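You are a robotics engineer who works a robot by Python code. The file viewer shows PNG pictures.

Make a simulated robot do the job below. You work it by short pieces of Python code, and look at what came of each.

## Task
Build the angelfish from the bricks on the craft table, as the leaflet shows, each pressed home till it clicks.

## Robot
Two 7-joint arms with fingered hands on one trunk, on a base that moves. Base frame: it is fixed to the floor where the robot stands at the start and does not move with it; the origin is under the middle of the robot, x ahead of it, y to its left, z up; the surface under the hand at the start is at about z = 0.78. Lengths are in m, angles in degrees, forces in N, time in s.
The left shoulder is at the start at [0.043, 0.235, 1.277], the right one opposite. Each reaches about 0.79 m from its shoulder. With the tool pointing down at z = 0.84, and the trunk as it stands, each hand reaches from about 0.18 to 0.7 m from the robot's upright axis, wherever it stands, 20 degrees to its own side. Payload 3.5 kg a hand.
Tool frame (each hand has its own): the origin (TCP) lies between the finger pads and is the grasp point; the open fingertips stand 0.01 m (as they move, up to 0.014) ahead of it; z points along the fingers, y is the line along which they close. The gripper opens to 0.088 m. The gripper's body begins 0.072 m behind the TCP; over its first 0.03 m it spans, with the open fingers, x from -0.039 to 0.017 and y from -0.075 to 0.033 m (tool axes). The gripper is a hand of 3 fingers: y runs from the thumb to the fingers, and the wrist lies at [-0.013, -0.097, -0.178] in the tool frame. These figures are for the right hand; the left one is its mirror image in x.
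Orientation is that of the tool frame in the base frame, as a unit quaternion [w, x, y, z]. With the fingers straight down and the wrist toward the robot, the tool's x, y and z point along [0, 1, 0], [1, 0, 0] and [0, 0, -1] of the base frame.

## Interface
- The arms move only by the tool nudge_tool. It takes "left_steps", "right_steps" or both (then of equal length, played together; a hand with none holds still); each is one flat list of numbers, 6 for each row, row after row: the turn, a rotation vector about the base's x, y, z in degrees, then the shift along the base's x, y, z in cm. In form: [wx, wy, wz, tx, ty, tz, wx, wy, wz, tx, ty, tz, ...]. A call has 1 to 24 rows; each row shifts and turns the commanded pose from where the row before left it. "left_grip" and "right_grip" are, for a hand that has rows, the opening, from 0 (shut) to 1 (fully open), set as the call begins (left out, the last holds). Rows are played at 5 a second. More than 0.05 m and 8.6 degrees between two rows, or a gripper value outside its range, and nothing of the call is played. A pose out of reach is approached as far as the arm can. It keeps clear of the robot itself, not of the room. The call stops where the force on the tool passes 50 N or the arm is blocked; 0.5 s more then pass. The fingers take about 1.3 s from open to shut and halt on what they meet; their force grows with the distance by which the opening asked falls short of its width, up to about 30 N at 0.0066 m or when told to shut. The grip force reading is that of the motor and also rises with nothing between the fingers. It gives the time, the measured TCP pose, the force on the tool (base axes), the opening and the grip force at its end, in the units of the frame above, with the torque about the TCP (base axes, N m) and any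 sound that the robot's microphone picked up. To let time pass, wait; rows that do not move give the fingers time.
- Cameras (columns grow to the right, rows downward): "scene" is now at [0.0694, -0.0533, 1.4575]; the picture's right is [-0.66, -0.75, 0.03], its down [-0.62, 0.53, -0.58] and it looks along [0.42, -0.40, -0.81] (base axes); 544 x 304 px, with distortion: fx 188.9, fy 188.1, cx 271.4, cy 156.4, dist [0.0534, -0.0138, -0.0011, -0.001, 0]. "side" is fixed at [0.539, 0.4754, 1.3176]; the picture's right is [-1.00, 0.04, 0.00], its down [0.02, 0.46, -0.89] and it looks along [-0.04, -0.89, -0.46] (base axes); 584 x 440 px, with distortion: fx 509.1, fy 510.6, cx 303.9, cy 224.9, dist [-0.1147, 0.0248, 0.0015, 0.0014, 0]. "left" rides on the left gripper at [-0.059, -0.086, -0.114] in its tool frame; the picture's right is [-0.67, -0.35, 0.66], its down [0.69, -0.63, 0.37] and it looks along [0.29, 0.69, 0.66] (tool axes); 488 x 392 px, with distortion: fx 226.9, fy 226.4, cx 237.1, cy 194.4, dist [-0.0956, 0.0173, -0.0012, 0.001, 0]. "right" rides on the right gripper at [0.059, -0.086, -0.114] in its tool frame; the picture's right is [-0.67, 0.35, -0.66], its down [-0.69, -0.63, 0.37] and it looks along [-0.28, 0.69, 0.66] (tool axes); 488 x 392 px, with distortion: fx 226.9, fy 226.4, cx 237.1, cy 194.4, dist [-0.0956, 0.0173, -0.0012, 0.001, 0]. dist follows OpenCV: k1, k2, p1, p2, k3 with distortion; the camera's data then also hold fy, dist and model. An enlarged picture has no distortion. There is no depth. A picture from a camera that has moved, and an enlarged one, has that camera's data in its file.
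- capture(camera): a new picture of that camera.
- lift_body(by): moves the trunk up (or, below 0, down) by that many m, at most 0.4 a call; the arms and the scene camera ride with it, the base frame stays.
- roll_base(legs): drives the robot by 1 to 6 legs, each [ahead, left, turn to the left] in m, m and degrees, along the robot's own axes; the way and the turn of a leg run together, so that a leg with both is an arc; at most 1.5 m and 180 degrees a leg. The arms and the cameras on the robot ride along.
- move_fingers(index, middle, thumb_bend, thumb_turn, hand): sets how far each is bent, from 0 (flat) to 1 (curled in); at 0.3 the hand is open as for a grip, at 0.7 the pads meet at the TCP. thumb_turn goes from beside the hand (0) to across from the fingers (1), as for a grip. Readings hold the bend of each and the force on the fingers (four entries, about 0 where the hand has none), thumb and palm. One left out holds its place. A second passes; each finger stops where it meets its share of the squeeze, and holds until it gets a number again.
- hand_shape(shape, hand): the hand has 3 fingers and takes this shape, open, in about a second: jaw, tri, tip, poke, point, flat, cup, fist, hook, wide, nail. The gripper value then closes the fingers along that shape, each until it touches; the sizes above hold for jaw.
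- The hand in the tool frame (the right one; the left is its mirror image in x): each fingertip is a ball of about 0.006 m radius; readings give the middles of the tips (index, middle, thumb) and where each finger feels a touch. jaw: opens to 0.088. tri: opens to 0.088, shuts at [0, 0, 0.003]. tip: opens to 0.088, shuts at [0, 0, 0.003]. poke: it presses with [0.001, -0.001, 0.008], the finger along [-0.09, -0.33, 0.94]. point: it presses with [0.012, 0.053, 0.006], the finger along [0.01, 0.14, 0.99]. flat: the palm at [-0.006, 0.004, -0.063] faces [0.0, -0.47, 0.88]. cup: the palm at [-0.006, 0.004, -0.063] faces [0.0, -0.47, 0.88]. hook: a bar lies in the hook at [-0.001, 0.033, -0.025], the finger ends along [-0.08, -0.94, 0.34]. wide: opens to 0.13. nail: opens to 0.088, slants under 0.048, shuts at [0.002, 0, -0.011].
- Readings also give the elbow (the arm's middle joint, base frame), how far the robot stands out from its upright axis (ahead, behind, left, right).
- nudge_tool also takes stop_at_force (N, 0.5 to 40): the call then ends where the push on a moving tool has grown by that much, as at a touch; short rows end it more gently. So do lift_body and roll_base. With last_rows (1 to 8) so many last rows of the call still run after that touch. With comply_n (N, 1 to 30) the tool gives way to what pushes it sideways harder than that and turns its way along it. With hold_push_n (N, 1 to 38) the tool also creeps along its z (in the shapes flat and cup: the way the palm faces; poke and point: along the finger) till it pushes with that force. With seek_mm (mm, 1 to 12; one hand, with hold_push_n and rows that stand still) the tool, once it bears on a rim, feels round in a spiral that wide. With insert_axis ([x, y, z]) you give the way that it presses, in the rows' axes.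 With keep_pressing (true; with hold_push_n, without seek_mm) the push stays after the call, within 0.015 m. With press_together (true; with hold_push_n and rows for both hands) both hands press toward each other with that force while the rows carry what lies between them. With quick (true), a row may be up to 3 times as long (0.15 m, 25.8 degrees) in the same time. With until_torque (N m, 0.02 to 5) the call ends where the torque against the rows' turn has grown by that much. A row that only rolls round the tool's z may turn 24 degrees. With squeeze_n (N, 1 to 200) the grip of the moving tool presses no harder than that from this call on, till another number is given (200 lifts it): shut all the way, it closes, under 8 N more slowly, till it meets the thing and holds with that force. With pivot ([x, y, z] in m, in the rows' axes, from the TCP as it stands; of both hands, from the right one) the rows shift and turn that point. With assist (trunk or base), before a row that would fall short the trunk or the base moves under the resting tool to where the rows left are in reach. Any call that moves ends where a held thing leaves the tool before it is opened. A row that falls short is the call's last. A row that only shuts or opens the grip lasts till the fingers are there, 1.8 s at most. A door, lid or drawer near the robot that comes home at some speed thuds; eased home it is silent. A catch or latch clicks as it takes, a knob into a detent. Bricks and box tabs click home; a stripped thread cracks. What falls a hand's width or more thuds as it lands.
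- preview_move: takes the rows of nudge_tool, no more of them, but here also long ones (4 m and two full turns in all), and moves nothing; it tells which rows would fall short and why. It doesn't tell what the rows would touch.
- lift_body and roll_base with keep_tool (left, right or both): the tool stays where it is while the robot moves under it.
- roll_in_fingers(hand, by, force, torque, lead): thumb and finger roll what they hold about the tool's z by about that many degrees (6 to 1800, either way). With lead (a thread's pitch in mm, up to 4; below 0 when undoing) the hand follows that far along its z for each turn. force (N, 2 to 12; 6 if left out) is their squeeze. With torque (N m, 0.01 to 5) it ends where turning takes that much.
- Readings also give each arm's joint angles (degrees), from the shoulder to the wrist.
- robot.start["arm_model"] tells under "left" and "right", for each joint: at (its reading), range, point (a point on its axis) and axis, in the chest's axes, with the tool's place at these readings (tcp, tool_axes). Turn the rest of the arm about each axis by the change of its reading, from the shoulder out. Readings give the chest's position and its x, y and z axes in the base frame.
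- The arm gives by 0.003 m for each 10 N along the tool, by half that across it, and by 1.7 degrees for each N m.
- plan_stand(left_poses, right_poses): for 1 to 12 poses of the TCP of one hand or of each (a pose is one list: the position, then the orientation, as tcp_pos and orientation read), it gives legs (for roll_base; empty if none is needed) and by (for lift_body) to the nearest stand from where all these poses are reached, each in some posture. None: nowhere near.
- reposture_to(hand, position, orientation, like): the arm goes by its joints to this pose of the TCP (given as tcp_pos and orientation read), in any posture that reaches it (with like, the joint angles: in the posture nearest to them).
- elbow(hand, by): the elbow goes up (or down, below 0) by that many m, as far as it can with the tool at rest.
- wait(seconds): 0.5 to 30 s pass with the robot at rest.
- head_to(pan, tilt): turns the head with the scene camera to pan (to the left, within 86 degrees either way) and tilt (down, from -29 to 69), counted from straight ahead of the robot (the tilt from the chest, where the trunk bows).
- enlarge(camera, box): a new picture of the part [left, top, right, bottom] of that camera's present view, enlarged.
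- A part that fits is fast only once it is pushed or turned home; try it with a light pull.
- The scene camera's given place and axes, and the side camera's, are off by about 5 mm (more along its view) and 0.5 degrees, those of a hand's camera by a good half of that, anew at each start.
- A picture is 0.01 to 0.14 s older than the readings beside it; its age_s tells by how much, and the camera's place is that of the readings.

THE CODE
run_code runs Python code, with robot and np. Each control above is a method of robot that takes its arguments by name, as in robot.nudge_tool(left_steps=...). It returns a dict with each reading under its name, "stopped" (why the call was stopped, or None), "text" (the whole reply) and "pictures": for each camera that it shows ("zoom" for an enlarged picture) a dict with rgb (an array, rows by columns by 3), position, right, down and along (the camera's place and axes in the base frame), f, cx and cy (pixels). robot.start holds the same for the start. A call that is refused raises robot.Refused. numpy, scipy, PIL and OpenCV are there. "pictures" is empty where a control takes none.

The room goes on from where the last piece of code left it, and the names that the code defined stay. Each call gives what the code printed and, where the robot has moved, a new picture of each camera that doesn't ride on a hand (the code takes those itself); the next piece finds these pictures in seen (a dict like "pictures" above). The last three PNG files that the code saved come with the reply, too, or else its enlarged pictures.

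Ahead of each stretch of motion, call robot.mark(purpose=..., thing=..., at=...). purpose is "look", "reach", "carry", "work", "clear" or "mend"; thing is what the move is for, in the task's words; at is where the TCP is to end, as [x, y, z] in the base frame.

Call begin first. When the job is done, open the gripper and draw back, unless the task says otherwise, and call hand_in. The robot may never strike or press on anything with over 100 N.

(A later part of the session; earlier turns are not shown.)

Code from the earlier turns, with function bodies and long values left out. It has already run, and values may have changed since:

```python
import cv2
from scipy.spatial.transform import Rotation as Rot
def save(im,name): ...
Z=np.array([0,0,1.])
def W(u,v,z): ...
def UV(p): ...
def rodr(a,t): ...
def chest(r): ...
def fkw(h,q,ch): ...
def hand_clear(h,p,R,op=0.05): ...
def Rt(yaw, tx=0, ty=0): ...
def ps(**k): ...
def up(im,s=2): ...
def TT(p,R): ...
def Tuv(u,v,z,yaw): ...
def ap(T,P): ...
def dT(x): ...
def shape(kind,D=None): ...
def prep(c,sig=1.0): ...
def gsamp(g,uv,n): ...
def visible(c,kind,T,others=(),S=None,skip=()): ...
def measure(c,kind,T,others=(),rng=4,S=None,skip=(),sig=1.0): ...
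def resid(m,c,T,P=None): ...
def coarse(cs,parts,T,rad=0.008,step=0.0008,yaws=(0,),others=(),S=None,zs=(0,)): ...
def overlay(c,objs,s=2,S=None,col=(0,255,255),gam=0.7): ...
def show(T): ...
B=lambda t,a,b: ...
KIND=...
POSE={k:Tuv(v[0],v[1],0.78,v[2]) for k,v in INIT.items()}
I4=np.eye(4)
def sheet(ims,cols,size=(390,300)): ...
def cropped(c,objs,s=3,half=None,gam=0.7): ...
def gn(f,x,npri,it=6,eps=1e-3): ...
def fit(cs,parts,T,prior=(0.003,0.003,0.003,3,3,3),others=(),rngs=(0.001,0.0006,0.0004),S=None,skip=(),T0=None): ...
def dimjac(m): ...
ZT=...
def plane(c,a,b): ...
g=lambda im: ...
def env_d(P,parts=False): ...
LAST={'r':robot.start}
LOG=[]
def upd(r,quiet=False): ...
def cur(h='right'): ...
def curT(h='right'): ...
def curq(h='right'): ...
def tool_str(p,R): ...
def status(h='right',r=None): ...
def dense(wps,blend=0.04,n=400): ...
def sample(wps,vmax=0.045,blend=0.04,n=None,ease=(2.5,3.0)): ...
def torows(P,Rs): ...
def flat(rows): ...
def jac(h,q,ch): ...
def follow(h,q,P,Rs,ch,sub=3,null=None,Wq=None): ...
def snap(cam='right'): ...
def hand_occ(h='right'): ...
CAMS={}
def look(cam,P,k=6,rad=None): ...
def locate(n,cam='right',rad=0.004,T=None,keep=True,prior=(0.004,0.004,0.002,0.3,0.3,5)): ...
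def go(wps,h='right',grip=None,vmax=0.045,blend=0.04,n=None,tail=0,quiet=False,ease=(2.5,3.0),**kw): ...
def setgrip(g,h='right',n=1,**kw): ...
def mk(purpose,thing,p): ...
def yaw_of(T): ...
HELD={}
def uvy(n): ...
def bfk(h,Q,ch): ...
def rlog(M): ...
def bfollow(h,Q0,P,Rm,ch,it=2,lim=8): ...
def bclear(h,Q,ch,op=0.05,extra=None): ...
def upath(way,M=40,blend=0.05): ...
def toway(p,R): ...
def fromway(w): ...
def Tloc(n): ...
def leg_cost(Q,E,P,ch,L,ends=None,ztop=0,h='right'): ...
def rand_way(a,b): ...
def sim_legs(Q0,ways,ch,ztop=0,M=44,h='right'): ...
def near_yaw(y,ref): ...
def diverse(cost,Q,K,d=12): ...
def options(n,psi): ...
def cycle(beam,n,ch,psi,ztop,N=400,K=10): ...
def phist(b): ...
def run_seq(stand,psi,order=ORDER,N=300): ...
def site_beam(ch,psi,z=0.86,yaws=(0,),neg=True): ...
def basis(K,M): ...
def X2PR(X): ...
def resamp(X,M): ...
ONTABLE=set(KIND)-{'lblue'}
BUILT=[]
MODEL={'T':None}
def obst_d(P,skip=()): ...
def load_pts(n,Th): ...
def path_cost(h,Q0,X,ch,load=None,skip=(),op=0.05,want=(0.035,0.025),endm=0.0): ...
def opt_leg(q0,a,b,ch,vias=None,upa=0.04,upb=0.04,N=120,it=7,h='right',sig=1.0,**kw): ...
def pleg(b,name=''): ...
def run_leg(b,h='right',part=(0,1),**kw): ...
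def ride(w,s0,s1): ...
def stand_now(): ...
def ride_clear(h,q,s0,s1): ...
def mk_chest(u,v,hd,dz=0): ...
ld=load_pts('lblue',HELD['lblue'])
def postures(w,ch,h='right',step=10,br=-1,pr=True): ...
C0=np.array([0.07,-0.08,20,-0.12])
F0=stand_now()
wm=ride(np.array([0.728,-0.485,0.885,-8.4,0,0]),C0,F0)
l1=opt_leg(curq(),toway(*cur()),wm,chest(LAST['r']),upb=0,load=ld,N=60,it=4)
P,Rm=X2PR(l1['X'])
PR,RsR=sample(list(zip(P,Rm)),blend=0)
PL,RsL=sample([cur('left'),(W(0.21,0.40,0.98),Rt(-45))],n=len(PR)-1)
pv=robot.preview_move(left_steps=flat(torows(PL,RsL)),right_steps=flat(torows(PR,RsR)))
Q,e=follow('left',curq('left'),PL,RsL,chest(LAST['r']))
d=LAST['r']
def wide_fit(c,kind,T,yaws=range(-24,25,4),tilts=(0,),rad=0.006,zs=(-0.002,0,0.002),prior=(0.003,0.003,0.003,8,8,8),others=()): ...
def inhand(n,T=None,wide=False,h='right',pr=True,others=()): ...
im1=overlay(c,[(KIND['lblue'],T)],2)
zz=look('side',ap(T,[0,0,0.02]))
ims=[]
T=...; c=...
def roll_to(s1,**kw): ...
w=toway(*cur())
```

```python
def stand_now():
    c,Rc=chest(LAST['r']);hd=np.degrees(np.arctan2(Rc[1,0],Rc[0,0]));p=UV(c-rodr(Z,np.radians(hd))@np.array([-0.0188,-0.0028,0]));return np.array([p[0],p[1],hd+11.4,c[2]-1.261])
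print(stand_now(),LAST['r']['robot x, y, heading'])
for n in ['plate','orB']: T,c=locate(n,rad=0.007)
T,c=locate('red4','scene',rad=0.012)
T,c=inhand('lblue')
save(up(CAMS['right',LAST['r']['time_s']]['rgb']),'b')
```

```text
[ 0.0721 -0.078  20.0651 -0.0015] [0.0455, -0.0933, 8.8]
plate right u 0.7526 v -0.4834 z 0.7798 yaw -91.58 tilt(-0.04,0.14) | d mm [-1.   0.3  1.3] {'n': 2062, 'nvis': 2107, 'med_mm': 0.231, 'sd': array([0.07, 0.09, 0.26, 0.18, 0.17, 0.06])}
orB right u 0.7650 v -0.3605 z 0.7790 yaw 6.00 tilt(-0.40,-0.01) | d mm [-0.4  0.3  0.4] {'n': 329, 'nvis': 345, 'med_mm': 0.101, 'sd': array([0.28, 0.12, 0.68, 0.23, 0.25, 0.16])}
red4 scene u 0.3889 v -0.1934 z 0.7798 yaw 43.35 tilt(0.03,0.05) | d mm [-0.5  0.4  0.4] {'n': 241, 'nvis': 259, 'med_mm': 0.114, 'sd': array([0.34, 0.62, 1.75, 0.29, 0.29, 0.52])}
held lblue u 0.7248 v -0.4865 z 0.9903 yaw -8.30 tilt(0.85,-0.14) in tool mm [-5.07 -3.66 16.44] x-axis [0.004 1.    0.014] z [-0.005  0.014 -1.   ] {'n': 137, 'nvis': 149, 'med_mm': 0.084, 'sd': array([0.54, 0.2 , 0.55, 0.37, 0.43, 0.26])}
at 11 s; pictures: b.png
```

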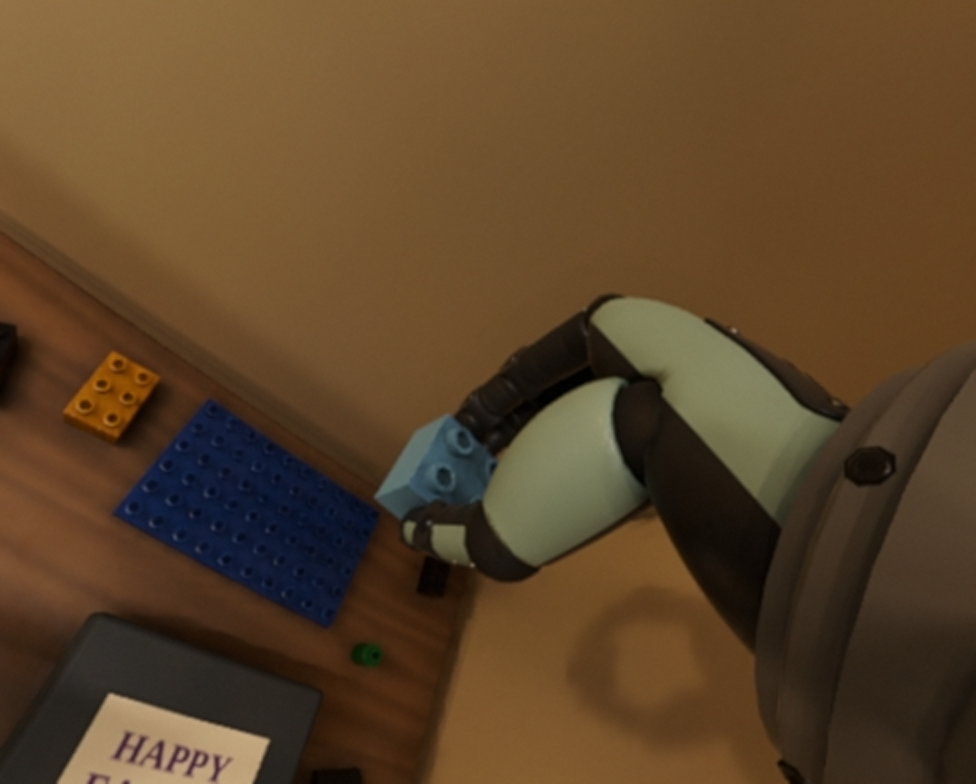

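```python
for n in ['blk2','grB']:
    T,c=locate(n);POSE[n]=T
mk('carry','light blue 2x2 brick',cur()[0]-[0,0,0.12])
r=upd(robot.lift_body(by=-0.12));status('right',r);status('left');print(LAST['r']['chest axes'],LAST['r']['trunk travel left (down, up)'],stand_now())
def tipinfo(h='right'):
    d=LAST['r'];print('   t',d['time_s'],'tips',d[h+'_fingertips'],'ff',d[h+'_finger forces'],'w',d[h+'_gripper_width'],'gf',d[h+'_grip_force'])
tipinfo();T,c=inhand('lblue')
```

```text
blk2 right u 0.7727 v -0.6316 z 0.7787 yaw 5.04 tilt(0.01,0.08) | d mm [ 0.1  0.2 -0.7] {'n': 156, 'nvis': 173, 'med_mm': 0.128, 'sd': array([0.39, 0.9 , 1.27, 0.28, 0.26, 0.51])}
grB right u 0.6965 v -0.5955 z 0.7792 yaw 0.00 tilt(-0.03,0.04) | d mm [ 1.9 -0.6 -0.2] {'n': 81, 'nvis': 81, 'med_mm': 0.115, 'sd': array([0.25, 0.92, 1.62, 0.29, 0.27, 5.  ])}
t 13.2 stopped None | uvz [ 0.7247 -0.4823  0.8884] yaw -8.7 z-axis [-0.003 -0.006 -1.   ] F [-0.4 -0.1  0.2] w 0.0203 gf 30.2
   q [10.8, 84.8, -7.6, 86.1, 79.7, -61.3, 53.6] elbow [ 0.351 -0.551  1.099] chest [ 0.084 -0.073  1.138]
t 13.2 stopped None | uvz [0.2152 0.3461 0.8612] yaw -36.4 z-axis [-0.005  0.004 -1.   ] F [-0.1 -0.2  0.4] w 0.0876 gf 0.0
   q [-33.9, 74.0, 23.5, 131.4, 112.3, -61.3, -25.0] elbow [-0.139  0.408  1.089] chest [ 0.084 -0.073  1.138]
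[[0.9771, 0.1488, -0.1523], [-0.1505, 0.9886, 0.0003], [0.1506, 0.0226, 0.9883]] [-0.214, 0.24] [ 0.1009 -0.0643 20.0588 -0.1225]
   t 13.2 tips [[0.0022, 0.017, 0.0037], [-0.0098, 0.0173, 0.0031], [-0.0006, -0.0208, 0.001]] ff [19.3, 9.5, 0.0, 0.1, 28.3, 0.0] w 0.0203 gf 30.2
held lblue u 0.7232 v -0.4848 z 0.8728 yaw -11.84 tilt(0.69,-0.08) in tool mm [-2.68 -1.05 15.66] x-axis [-0.055  0.998  0.011] z [-0.006  0.01  -1.   ] {'n': 141, 'nvis': 162, 'med_mm': 0.062, 'sd': array([0.53, 0.18, 0.51, 0.35, 0.46, 0.26])}
at 13 s; pictures: scene, side, 368_zoom.png, 369_zoom.png, 372_zoom.png
```

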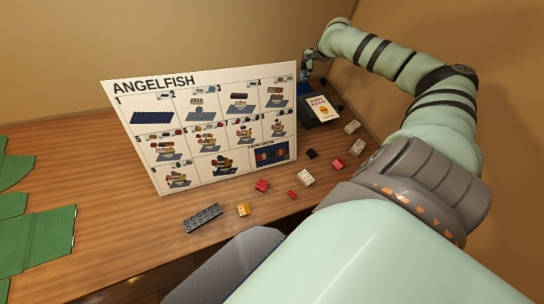

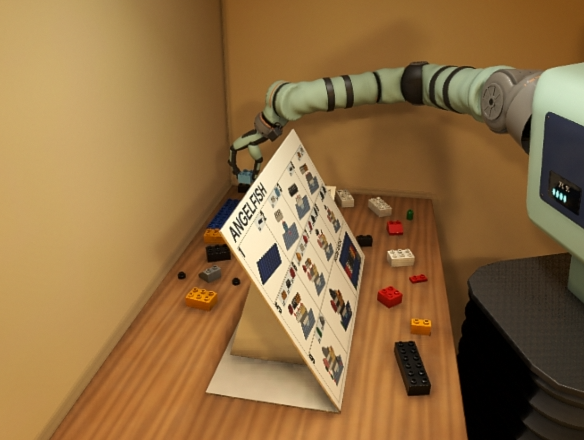

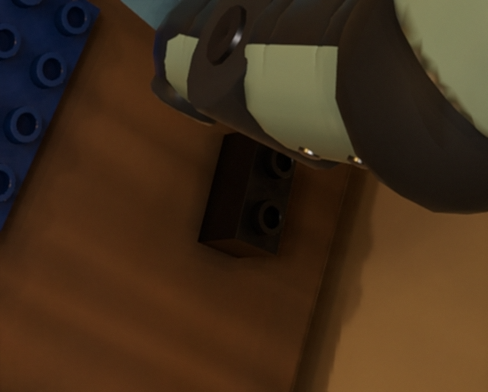

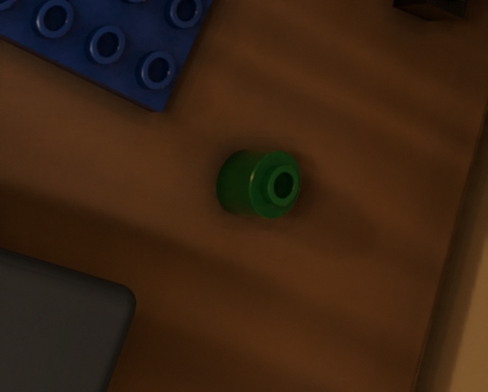

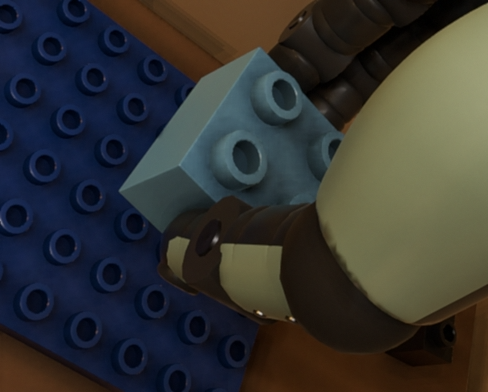

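```python
POSE['plate']=Tuv(0.7528,-0.4835,ZT,-91.55)
def sym_best(n,Tt,Tc):
    t,nx,ny=KIND[n];ks=(0,) if t=='slope' else (0,90,180,270) if nx==ny else (0,180)
    if t in('round','rplate'):
        M=Tt[:3,:3].T@Tc[:3,:3];return Tt@TT([0,0,0],rodr(Z,np.arctan2(M[1,0]-M[0,1],M[0,0]+M[1,1])))
    return max((Tt@TT([0,0,0],rodr(Z,np.radians(k))) for k in ks),key=lambda T:np.trace(T[:3,:3].T@Tc[:3,:3]))
def tool_for(n,Tt,dz=0,h='right'):
    Tt=sym_best(n,Tt,curT(h)@HELD[n]);T=TT([0,0,dz],np.eye(3))@Tt@np.linalg.inv(HELD[n]);return T[:3,3],T[:3,:3]
tg=tool_for('lblue',POSE['plate']@Tloc('lblue'),0.013);print(tool_str(*tg),hand_clear('right',*tg,0.03).min())
mk('carry','light blue 2x2 brick',tg[0])
go([(tg[0]+[0,0,0.04],tg[1]),tg],vmax=0.03,blend=0.02,grip=0,squeeze_n=14)
tipinfo();T,c=inhand('lblue')
for k in range(2):
    upd(robot.wait(seconds=0.5));tipinfo();T,c=inhand('lblue')
save(up(CAMS['right',LAST['r']['time_s']]['rgb']),'b');save(overlay(c,[(KIND['lblue'],T)],2),'a')
```

```text
uvz [ 0.7536 -0.4807  0.8144] yaw 1.6 z-axis [ 0.01  -0.005 -1.   ] 0.027437638449369646
t 14.9 stopped None | uvz [ 0.7563 -0.482   0.811 ] yaw 1.6 z-axis [ 0.011 -0.009 -1.   ] F [-0.1  0.2  0.1] w 0.0235 gf 14.1
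   q [19.7, 71.4, -12.6, 69.7, 79.4, -52.4, 26.3] elbow [ 0.375 -0.522  1.038] chest [ 0.084 -0.074  1.139]
   >> right joints allow a turn about the tool's z of: [110.0, -50.0]
   rows 6 err mm [ 2.7 -1.3 -3.4] deg [-0.2  -0.03  0.  ]
   t 14.9 tips [[0.006, 0.0184, 0.0032], [-0.0092, 0.0186, 0.0033], [-0.0006, -0.0208, 0.001]] ff [9.5, 3.9, 0.0, 0.0, 13.5, 0.0] w 0.0235 gf 14.1
held lblue u 0.7531 v -0.4814 z 0.7970 yaw 3.92 tilt(-0.11,0.28) in tool mm [ 0.84 -3.35 13.99] x-axis [0.041 0.999 0.009] z [-0.004  0.009 -1.   ] {'n': 166, 'nvis': 186, 'med_mm': 0.071, 'sd': array([0.44, 0.21, 0.44, 0.3 , 0.38, 0.24])}
   t 15.4 tips [[0.006, 0.0184, 0.0032], [-0.0092, 0.0186, 0.0033], [-0.0006, -0.0208, 0.001]] ff [9.4, 4.0, 0.0, 0.1, 13.5, 0.1] w 0.024 gf 13.9
held lblue u 0.7530 v -0.4814 z 0.7971 yaw 3.88 tilt(-0.22,0.29) in tool mm [ 0.89 -3.27 13.87] x-axis [0.04  0.999 0.008] z [ 0.     0.008 -1.   ] {'n': 170, 'nvis': 189, 'med_mm': 0.067, 'sd': array([0.43, 0.22, 0.44, 0.3 , 0.38, 0.24])}
   t 15.9 tips [[0.006, 0.0184, 0.0032], [-0.0102, 0.0173, 0.0029], [0.0006, -0.0194, 0.0021]] ff [10.1, 3.7, 0.0, 0.1, 13.6, 0.1] w 0.0245 gf 13.9
held lblue u 0.7530 v -0.4811 z 0.7971 yaw 2.46 tilt(-0.21,0.22) in tool mm [ 1.25 -3.25 13.98] x-axis [0.015 1.    0.008] z [-0.001  0.008 -1.   ] {'n': 165, 'nvis': 184, 'med_mm': 0.058, 'sd': array([0.44, 0.22, 0.45, 0.3 , 0.39, 0.23])}
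at 16 s; pictures: scene, side, b.png, a.png
```

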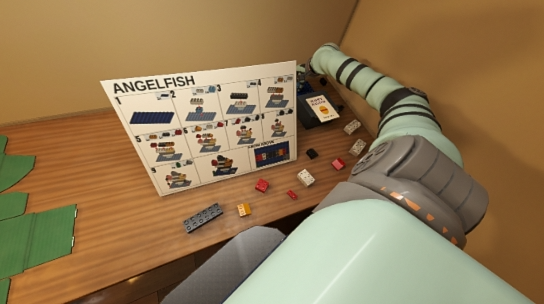

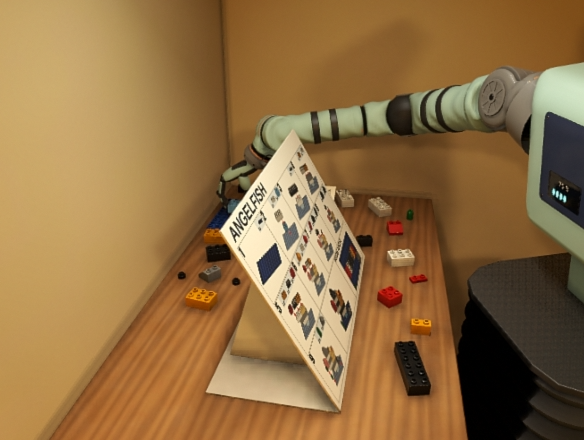

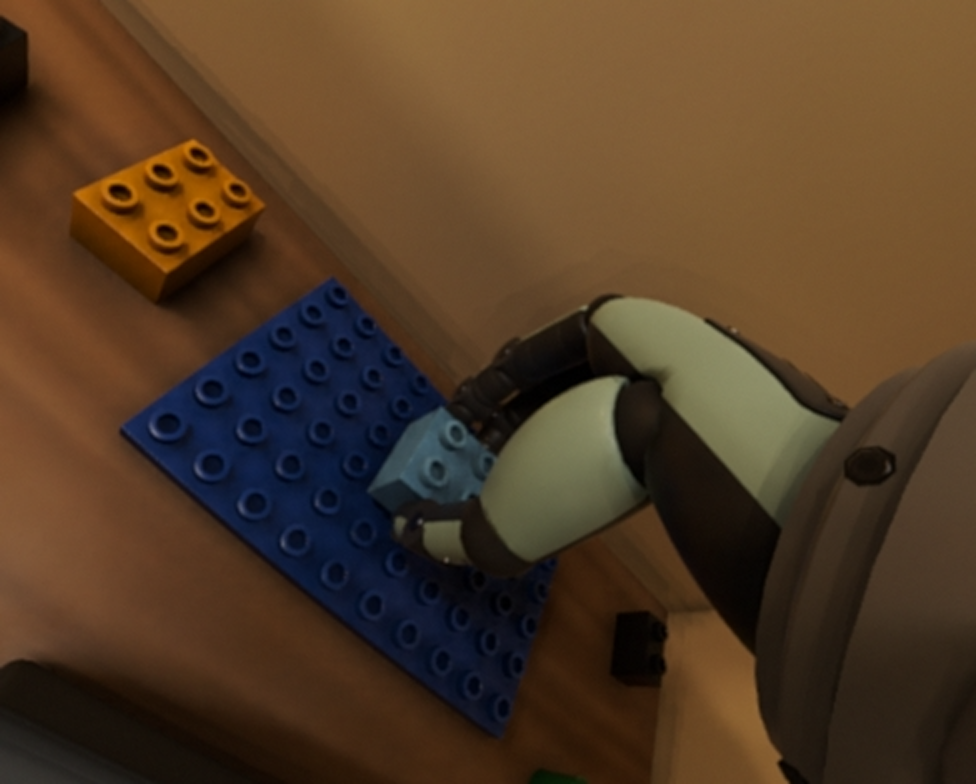

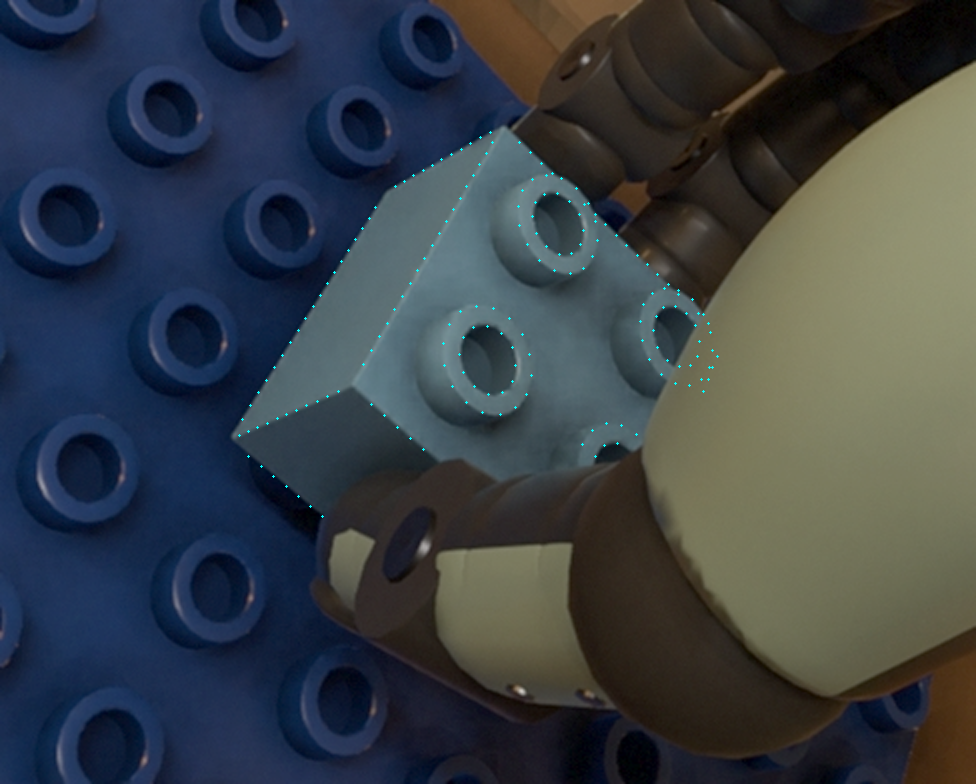

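```python
for d in LOG[-3:]: print(d['time_s'],UV(np.array(d['right_tcp_pos'])),d['right_orientation'])
def hand_occ(h='right'):
    d=LAST['r'];p,R=cur(h);tp=np.array(d[h+'_fingertips']);sx=1 if h=='right' else -1;S=[]
    kn=[np.array([0.008*sx,0.022,-0.066]),np.array([-0.016*sx,0.022,-0.066])]
    for i in (0,1):
        m=np.array([tp[i][0]*1.5,max(tp[i][1]+0.012,0.033),-0.032])
        for a,b in ((tp[i],m),(m,kn[i])):
            for t in np.linspace(0,1,6): S.append(np.r_[a*(1-t)+b*t,0.0078])
    m=np.array([0,min(tp[2][1]-0.004,-0.034),-0.038]);b=np.array([0,-0.028,-0.07])
    for t in np.linspace(0,1,7): S.append(np.r_[tp[2]*(1-t)+m*t,0.0085])
    for t in np.linspace(0.2,1,5): S.append(np.r_[m*(1-t)+b*t,0.015])
    S+= [np.array([-0.003*sx,0.02,-0.068,0.018]),np.array([-0.008*sx,-0.01,-0.085,0.022]),np.array([-0.011*sx,-0.04,-0.105,0.026])]
    S=np.array(S);return np.c_[S[:,:3]@R.T+p,S[:,3]]
def parts_now(): return [(KIND['plate'],I4)]+[(KIND[n],Tloc(n)) for n in BUILT]
def model_fit(pts=((0,0,0.01),),others=(),T=None,cam='right',rad=0.05,search=0.0,prior=(0.002,0.002,0.002,0.5,0.5,2),parts=None,pr=True):
    T=MODEL['T'] if T is None else T;parts=parts or parts_now();cs=[look(cam,ap(T,p),rad=rad) for p in pts];T0=T
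    if search: T,s=coarse(cs[:1],parts,T,rad=search,step=0.0008,yaws=(-3,-1.5,0,1.5,3),others=others)
    T,info=fit(cs,parts,T,prior=prior,others=others,rngs=(0.0012,0.0008,0.0005,0.0003))
    if pr: print('model',cam,show(T),'| d mm',(UV(T[:3,3]-T0[:3,3])*1000).round(1),info)
    return T,cs
def relerr(n,Tb,Tm):
    Tt=sym_best(n,Tm@Tloc(n),Tb);e=Tm[:3,:3].T@(Tb[:3,3]-Tt[:3,3]);a=np.degrees(Tm[:3,:3].T@Rot.from_matrix(Tb[:3,:3]@Tt[:3,:3].T).as_rotvec())
    print('  >> %s off its seat (col,row,up) mm'%n,(e*1000).round(2),'deg',a.round(2));return e,a
MODEL['T']=POSE['plate'];ONTABLE.discard('plate')
T,c=inhand('lblue')
Tm,cs=model_fit([(-0.035,0,0.008),(0.0,-0.02,0.008)],others=[(KIND['lblue'],T)],rad=0.035)
relerr('lblue',T,Tm);MODEL['T']=Tm
save(np.hstack([overlay(c_,[(KIND['plate'],Tm),(KIND['lblue'],T)],2) for c_ in cs]),'a')
```

```text
14.9 [ 0.7563 -0.482   0.811 ] [0.007, 0.765, 0.644, 0.0]
15.4 [ 0.7561 -0.4822  0.811 ] [0.006, 0.765, 0.644, 0.002]
15.9 [ 0.7561 -0.4822  0.8111] [0.006, 0.765, 0.644, 0.002]
held lblue u 0.7530 v -0.4811 z 0.7971 yaw 2.46 tilt(-0.15,0.24) in tool mm [ 1.24 -3.26 14.  ] x-axis [0.015 1.    0.009] z [-0.     0.009 -1.   ] {'n': 154, 'nvis': 162, 'med_mm': 0.07, 'sd': array([0.48, 0.22, 0.5 , 0.31, 0.4 , 0.25])}
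model right u 0.7532 v -0.4838 z 0.7794 yaw -91.51 tilt(-0.16,-0.01) | d mm [ 0.4 -0.3  0. ] {'n': 1141, 'nvis': 1152, 'med_mm': 0.062, 'sd': array([0.03, 0.04, 0.06, 0.07, 0.07, 0.03])}
  >> lblue off its seat (col,row,up) mm [-2.75 -0.21 11.24] deg [-0.02 -0.25  3.97]
at 16 s; pictures: a.png
```

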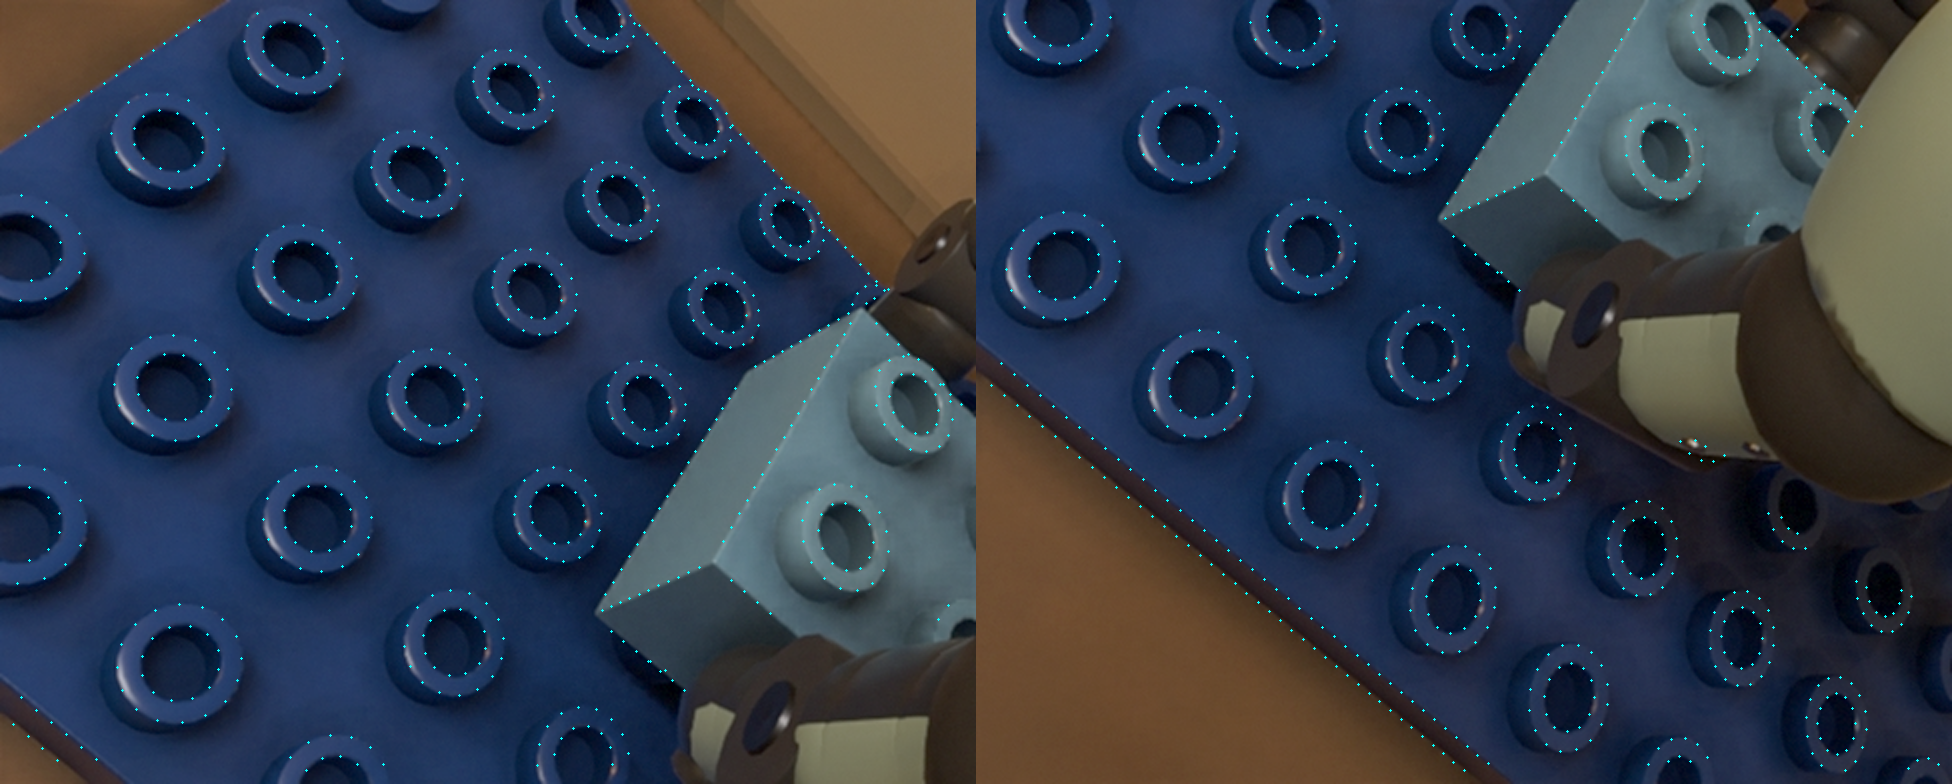

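```python
def align(n,dz,rows=2,**kw):
    tg=tool_for(n,MODEL['T']@Tloc(n),dz);return go([tg],n=rows,**kw)
align('lblue',0.006)
T,c=inhand('lblue');Tm,cs=model_fit([(-0.03,-0.005,0.008)],others=[(KIND['lblue'],T)],rad=0.035);relerr('lblue',T,Tm);MODEL['T']=Tm
save(overlay(c,[(KIND['plate'],Tm),(KIND['lblue'],T)],2),'a')
```

```text
t 16.7 stopped None | uvz [ 0.7558 -0.4838  0.8075] yaw -2.2 z-axis [ 0.017 -0.004 -1.   ] F [ 0.1 -0.4  0.7] w 0.0245 gf 13.6
   q [19.3, 71.1, -13.0, 70.2, 75.4, -52.0, 32.4] elbow [ 0.372 -0.523  1.038] chest [ 0.084 -0.074  1.139]
   >> right joints allow a turn about the tool's z of: [110.0, -50.0]
   rows 2 err mm [-0.3  1.3  1.6] deg [-0.21 -0.3   0.23]
held lblue u 0.7542 v -0.4839 z 0.7925 yaw -2.62 tilt(-0.35,0.02) in tool mm [-0.04 -1.92 15.  ] x-axis [-0.008  1.     0.011] z [-0.003  0.011 -1.   ] {'n': 149, 'nvis': 153, 'med_mm': 0.062, 'sd': array([0.51, 0.23, 0.52, 0.31, 0.42, 0.24])}
model right u 0.7542 v -0.4841 z 0.7789 yaw -91.47 tilt(-0.12,-0.13) | d mm [ 1.  -0.2 -0.6] {'n': 608, 'nvis': 614, 'med_mm': 0.062, 'sd': array([0.04, 0.09, 0.15, 0.1 , 0.14, 0.05])}
  >> lblue off its seat (col,row,up) mm [-0.22  0.    7.2 ] deg [ 0.24 -0.14 -1.15]
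at 17 s; pictures: scene, side, a.png
```

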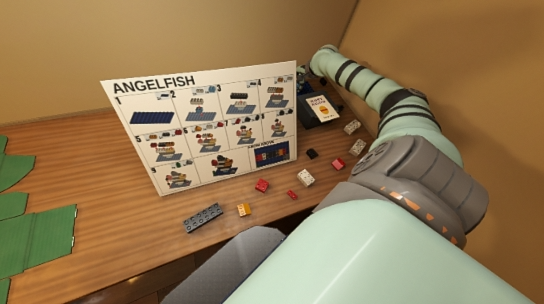

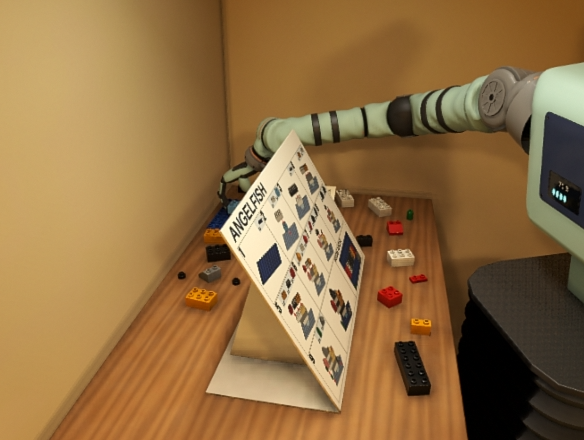

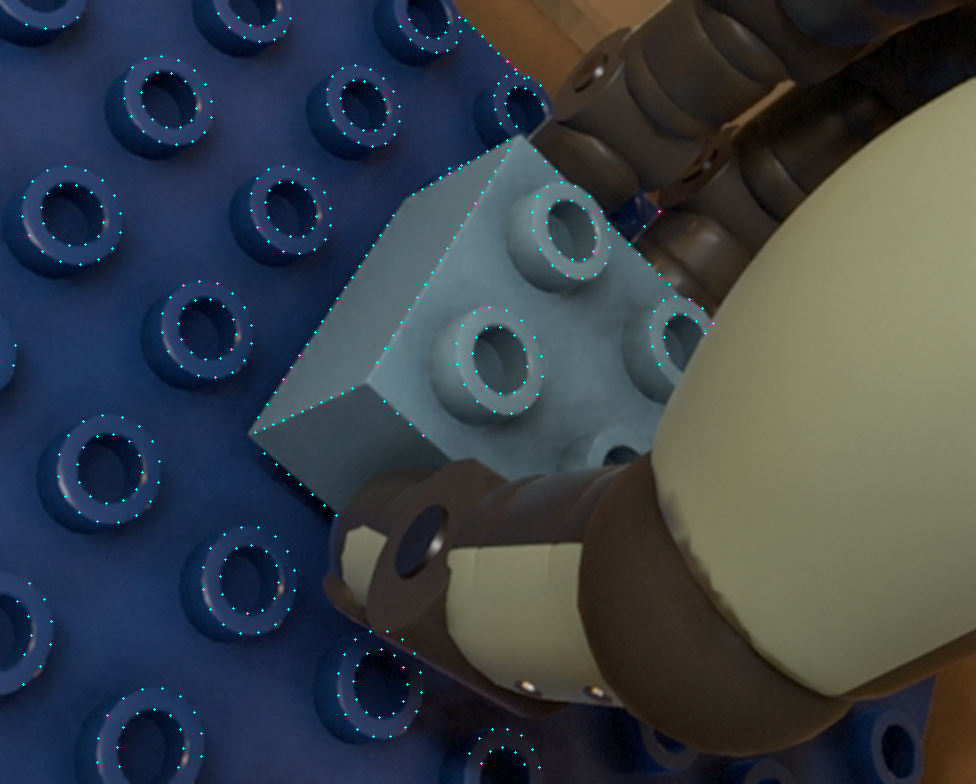

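```python
def seek(n,F=18,mm=2,rows=3,h='right',**kw):
    mk('work',NAME[n],cur(h)[0]-[0,0,0.006])
    r=upd(robot.nudge_tool(**{h+'_steps':[0]*6*rows},hold_push_n=F,seek_mm=mm,insert_axis=[0,0,-1],**kw));status(h,r);tipinfo(h);return r
NAME=dict(lblue='light blue 2x2 brick',plate='blue base plate',whiteA='white 2x4 brick',whiteB='white 2x4 brick',blk6='black 2x6 brick',orA='orange 2x3 brick',orB='orange 2x3 brick',blk3='black 2x3 brick',red4='red 2x2 brick',orS='orange slope brick',wh3='white 2x3 brick',redS='red slope brick',redP='red 1x2 plate',blkSA='black slope brick',blk2='black 1x2 brick',blkSB='black slope brick',rp1='black round plate',rp2='black round plate',grey='grey slope brick',grA='green round brick',grB='green round brick')
r=seek('lblue');print(r['text'])
T,c=inhand('lblue');Tm,cs=model_fit([(-0.03,-0.005,0.008)],others=[(KIND['lblue'],T)],rad=0.035);relerr('lblue',T,Tm);MODEL['T']=Tm
save(overlay(c,[(KIND['plate'],Tm),(KIND['lblue'],T)],2),'a')
```

```text
t 34.0 stopped None | uvz [ 0.7567 -0.4832  0.8011] yaw -2.6 z-axis [ 0.024 -0.002 -1.   ] F [1.2 0.1 4.9] w 0.0242 gf 14.2
   q [19.4, 70.2, -13.2, 69.4, 74.2, -51.0, 32.5] elbow [ 0.374 -0.519  1.032] chest [ 0.085 -0.073  1.138]
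   >> right joints allow a turn about the tool's z of: [100.0, -50.0] | the right tool went since the first touch: [0.0007, 0.0001, -0.0017]
   t 34.0 tips [[0.0039, 0.0178, 0.004], [-0.0102, 0.0173, 0.0029], [-0.0013, -0.0202, 0.0022]] ff [10.9, 4.4, 0.0, 0.0, 15.6, 0.0] w 0.0242 gf 14.2
time_s: 34.0
left_tcp_pos: [0.28, 0.2996, 0.8603]
left_orientation: [-0.002, 0.933, 0.36, -0.001]
left_force: [0.6, -0.8, 0.3]
left_mean force: [0.02, -0.01, 0.0]
left_ft_torque: [-0.02, 0.0, -0.04]
left_gripper_width: 0.0876
left_grip_force: 0.0
left_shape: jaw
left_bend: [0.3, 0.3, 0.3, 0.97]
left_finger forces: [0.1, 0.0, 0.1, 0.0, 0.0, 0.0]
left_fingertips: [[-0.0054, 0.0489, 0.0028], [0.0095, 0.0497, 0.0027], [0.0002, -0.0509, 0.0011]]
left_joint angles: [-33.7, 74.0, 23.2, 131.2, 112.3, -61.3, -25.1]
left_elbow: [-0.0548, 0.4293, 1.0884]
right_tcp_pos: [0.6463, -0.6232, 0.8011]
right_orientation: [0.01, 0.788, 0.616, 0.007]
right_force: [1.2, -0.1, 4.9]
right_mean force: [0.05, -0.3, 5.58]
right_ft_torque: [0.03, 0.02, 0.0]
right_gripper_width: 0.0242
right_grip_force: 14.2
right_shape: jaw
right_bend: [0.59, 0.6, 0.6, 1.0]
right_finger forces: [10.9, 4.4, 0.0, 0.0, 15.6, 0.0]
right_fingertips: [[0.0039, 0.0178, 0.004], [-0.0102, 0.0173, 0.0029], [-0.0013, -0.0202, 0.0022]]
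right_touch: [[0.0037, 0.0148, 0.0043], [-0.0101, 0.0145, 0.0034], [-0.0012, -0.0167, 0.003]]
right_joint angles: [19.4, 70.2, -13.2, 69.4, 74.2, -51.0, 32.5]
right_elbow: [0.2637, -0.5822, 1.0317]
right joints allow a turn about the tool's z of: [100.0, -50.0]
the right tool went since the first touch: [0.0007, 0.0001, -0.0017]
trunk travel left (down, up): [-0.214, 0.24]
robot x, y, heading: [0.0453, -0.093, 8.8]
stands out: [0.552, 0.258, 0.599, 0.65]
chest position: [0.0687, -0.0887, 1.1382]
chest axes: [[0.977, 0.1488, -0.1525], [-0.1506, 0.9886, -0.0004], [0.1507, 0.0234, 0.9883]]
head pan, tilt: [-41.5, 52.6]
held lblue u 0.7549 v -0.4870 z 0.7862 yaw -1.38 tilt(-0.11,4.90) in tool mm [-3.88 -2.06 14.82] x-axis [0.021 1.    0.02 ] z [ 0.084  0.019 -0.996] {'n': 143, 'nvis': 145, 'med_mm': 0.057, 'sd': array([0.57, 0.2 , 0.55, 0.31, 0.45, 0.24])}
model right u 0.7549 v -0.4851 z 0.7770 yaw -91.62 tilt(-0.44,-0.26) | d mm [ 0.7 -1.  -1.8] {'n': 397, 'nvis': 615, 'med_mm': 0.191, 'sd': array([0.06, 0.15, 0.23, 0.15, 0.22, 0.09])}
  >> lblue off its seat (col,row,up) mm [1.89 0.04 2.8 ] deg [-0.19 -5.16  0.25]
at 34 s; pictures: scene, side, a.png
```

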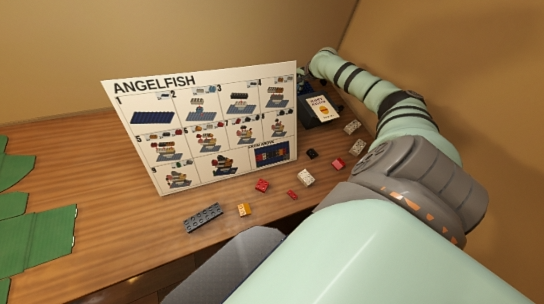

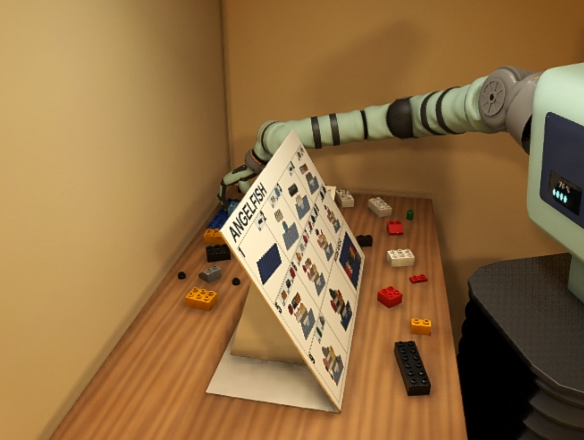

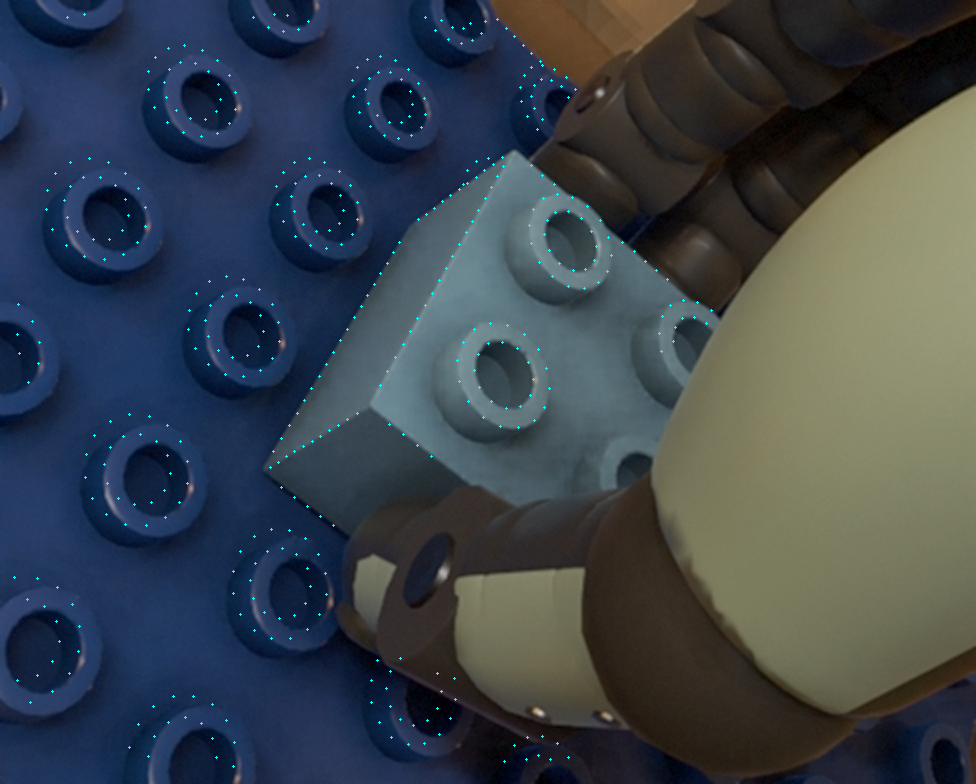

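```python
Tm,cs=model_fit([(-0.03,-0.005,0.008),(0.0,-0.025,0.008)],T=Tuv(0.7545,-0.4845,0.7788,-91.5),others=[(KIND['lblue'],T)],rad=0.035,search=0.004);relerr('lblue',T,Tm);MODEL['T']=Tm
save(overlay(c,[(KIND['plate'],Tm),(KIND['lblue'],T)],2),'a')
z=look('right',ap(T,[0,0.016,0.002]),k=6);save(up(g(z['rgb']),2),'b')
```

```text
model right u 0.7548 v -0.4868 z 0.7776 yaw -91.74 tilt(-0.07,0.01) | d mm [ 0.3 -2.3 -1.2] {'n': 1154, 'nvis': 1171, 'med_mm': 0.062, 'sd': array([0.03, 0.04, 0.05, 0.07, 0.07, 0.03])}
  >> lblue off its seat (col,row,up) mm [0.18 0.1  2.21] deg [ 0.17 -4.89  0.36]
at 34 s; pictures: a.png, b.png
```

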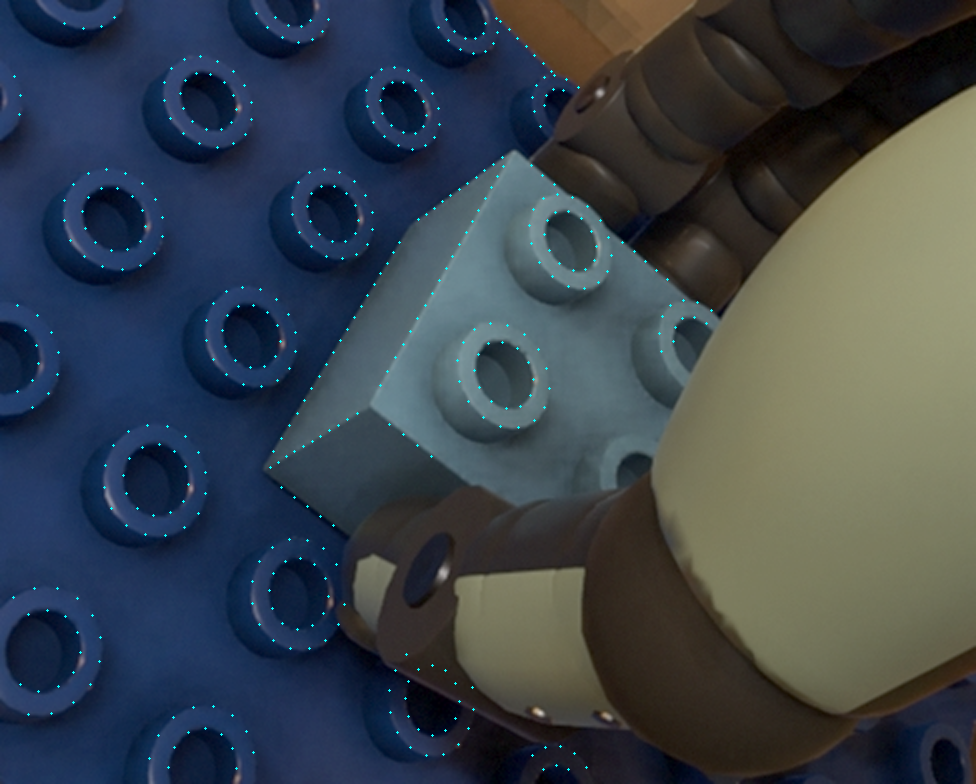

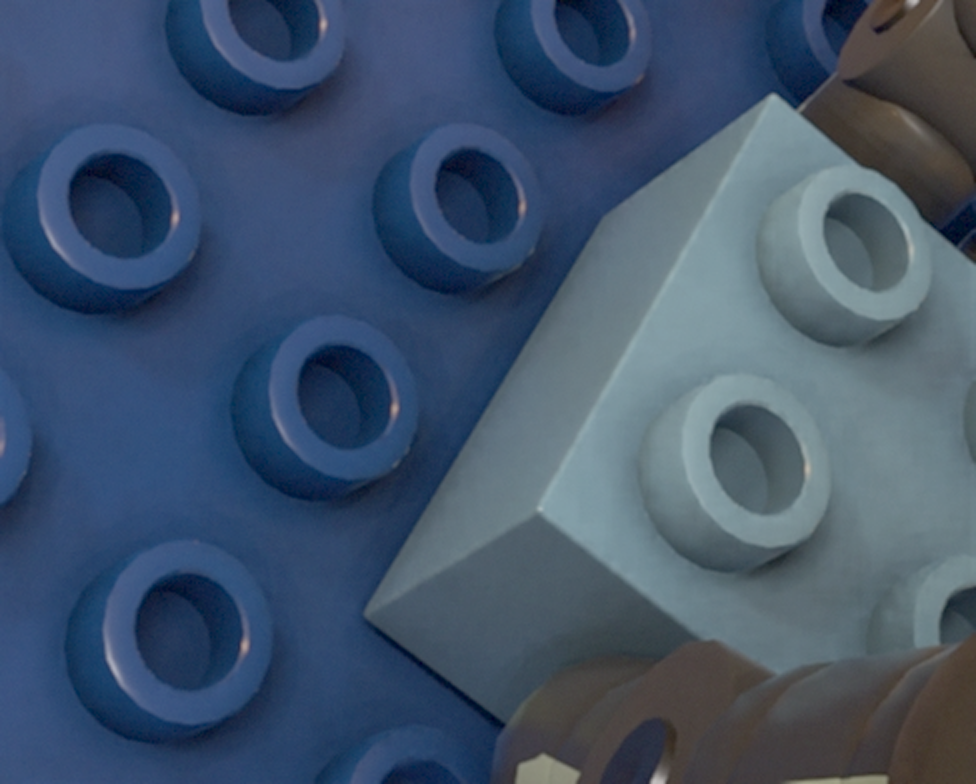

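```python
def press(n,F=20,rows=6,h='right',**kw):
    mk('work',NAME[n],cur(h)[0]-[0,0,0.004])
    r=upd(robot.nudge_tool(**{h+'_steps':[0]*6*rows},hold_push_n=F,**kw));status(h,r);tipinfo(h);print('   mean',LAST['r'].get(h+'_mean force'));return r
r=press('lblue',20)
T,c=inhand('lblue');Tm,cs=model_fit([(-0.03,-0.005,0.008)],others=[(KIND['lblue'],T)],rad=0.035,search=0.005,prior=(0.003,0.003,0.005,1,1,2));relerr('lblue',T,Tm)
save(overlay(c,[(KIND['plate'],Tm),(KIND['lblue'],T)],2),'a')
```

```text
t 35.5 stopped None | uvz [ 0.7563 -0.4832  0.8009] yaw -2.6 z-axis [ 0.023 -0.001 -1.   ] F [-0.8 -0.4 21.5] w 0.0242 gf 13.7
   q [20.2, 69.6, -13.5, 68.2, 74.5, -51.0, 31.4] elbow [ 0.377 -0.512  1.031] chest [ 0.081 -0.072  1.138]
   >> right joints allow a turn about the tool's z of: [100.0, -50.0]
   t 35.5 tips [[0.0039, 0.0178, 0.004], [-0.0084, 0.0185, 0.0036], [-0.0008, -0.0204, 0.0019]] ff [11.4, 5.1, 0.1, 0.0, 29.1, 0.0] w 0.0242 gf 13.7
   mean [0.07, -0.36, 16.32]
held lblue u 0.7549 v -0.4870 z 0.7863 yaw -1.40 tilt(-0.14,4.94) in tool mm [-3.78 -1.58 14.59] x-axis [0.02  1.    0.018] z [ 0.086  0.016 -0.996] {'n': 144, 'nvis': 146, 'med_mm': 0.059, 'sd': array([0.56, 0.2 , 0.56, 0.32, 0.46, 0.24])}
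model right u 0.7549 v -0.4867 z 0.7774 yaw -91.67 tilt(-0.15,-0.21) | d mm [ 0.2  0.1 -0.2] {'n': 574, 'nvis': 583, 'med_mm': 0.06, 'sd': array([0.04, 0.1 , 0.16, 0.11, 0.15, 0.06])}
  >> lblue off its seat (col,row,up) mm [0.21 0.03 2.44] deg [ 0.13 -5.15  0.27]
at 36 s; pictures: scene, side, a.png
```

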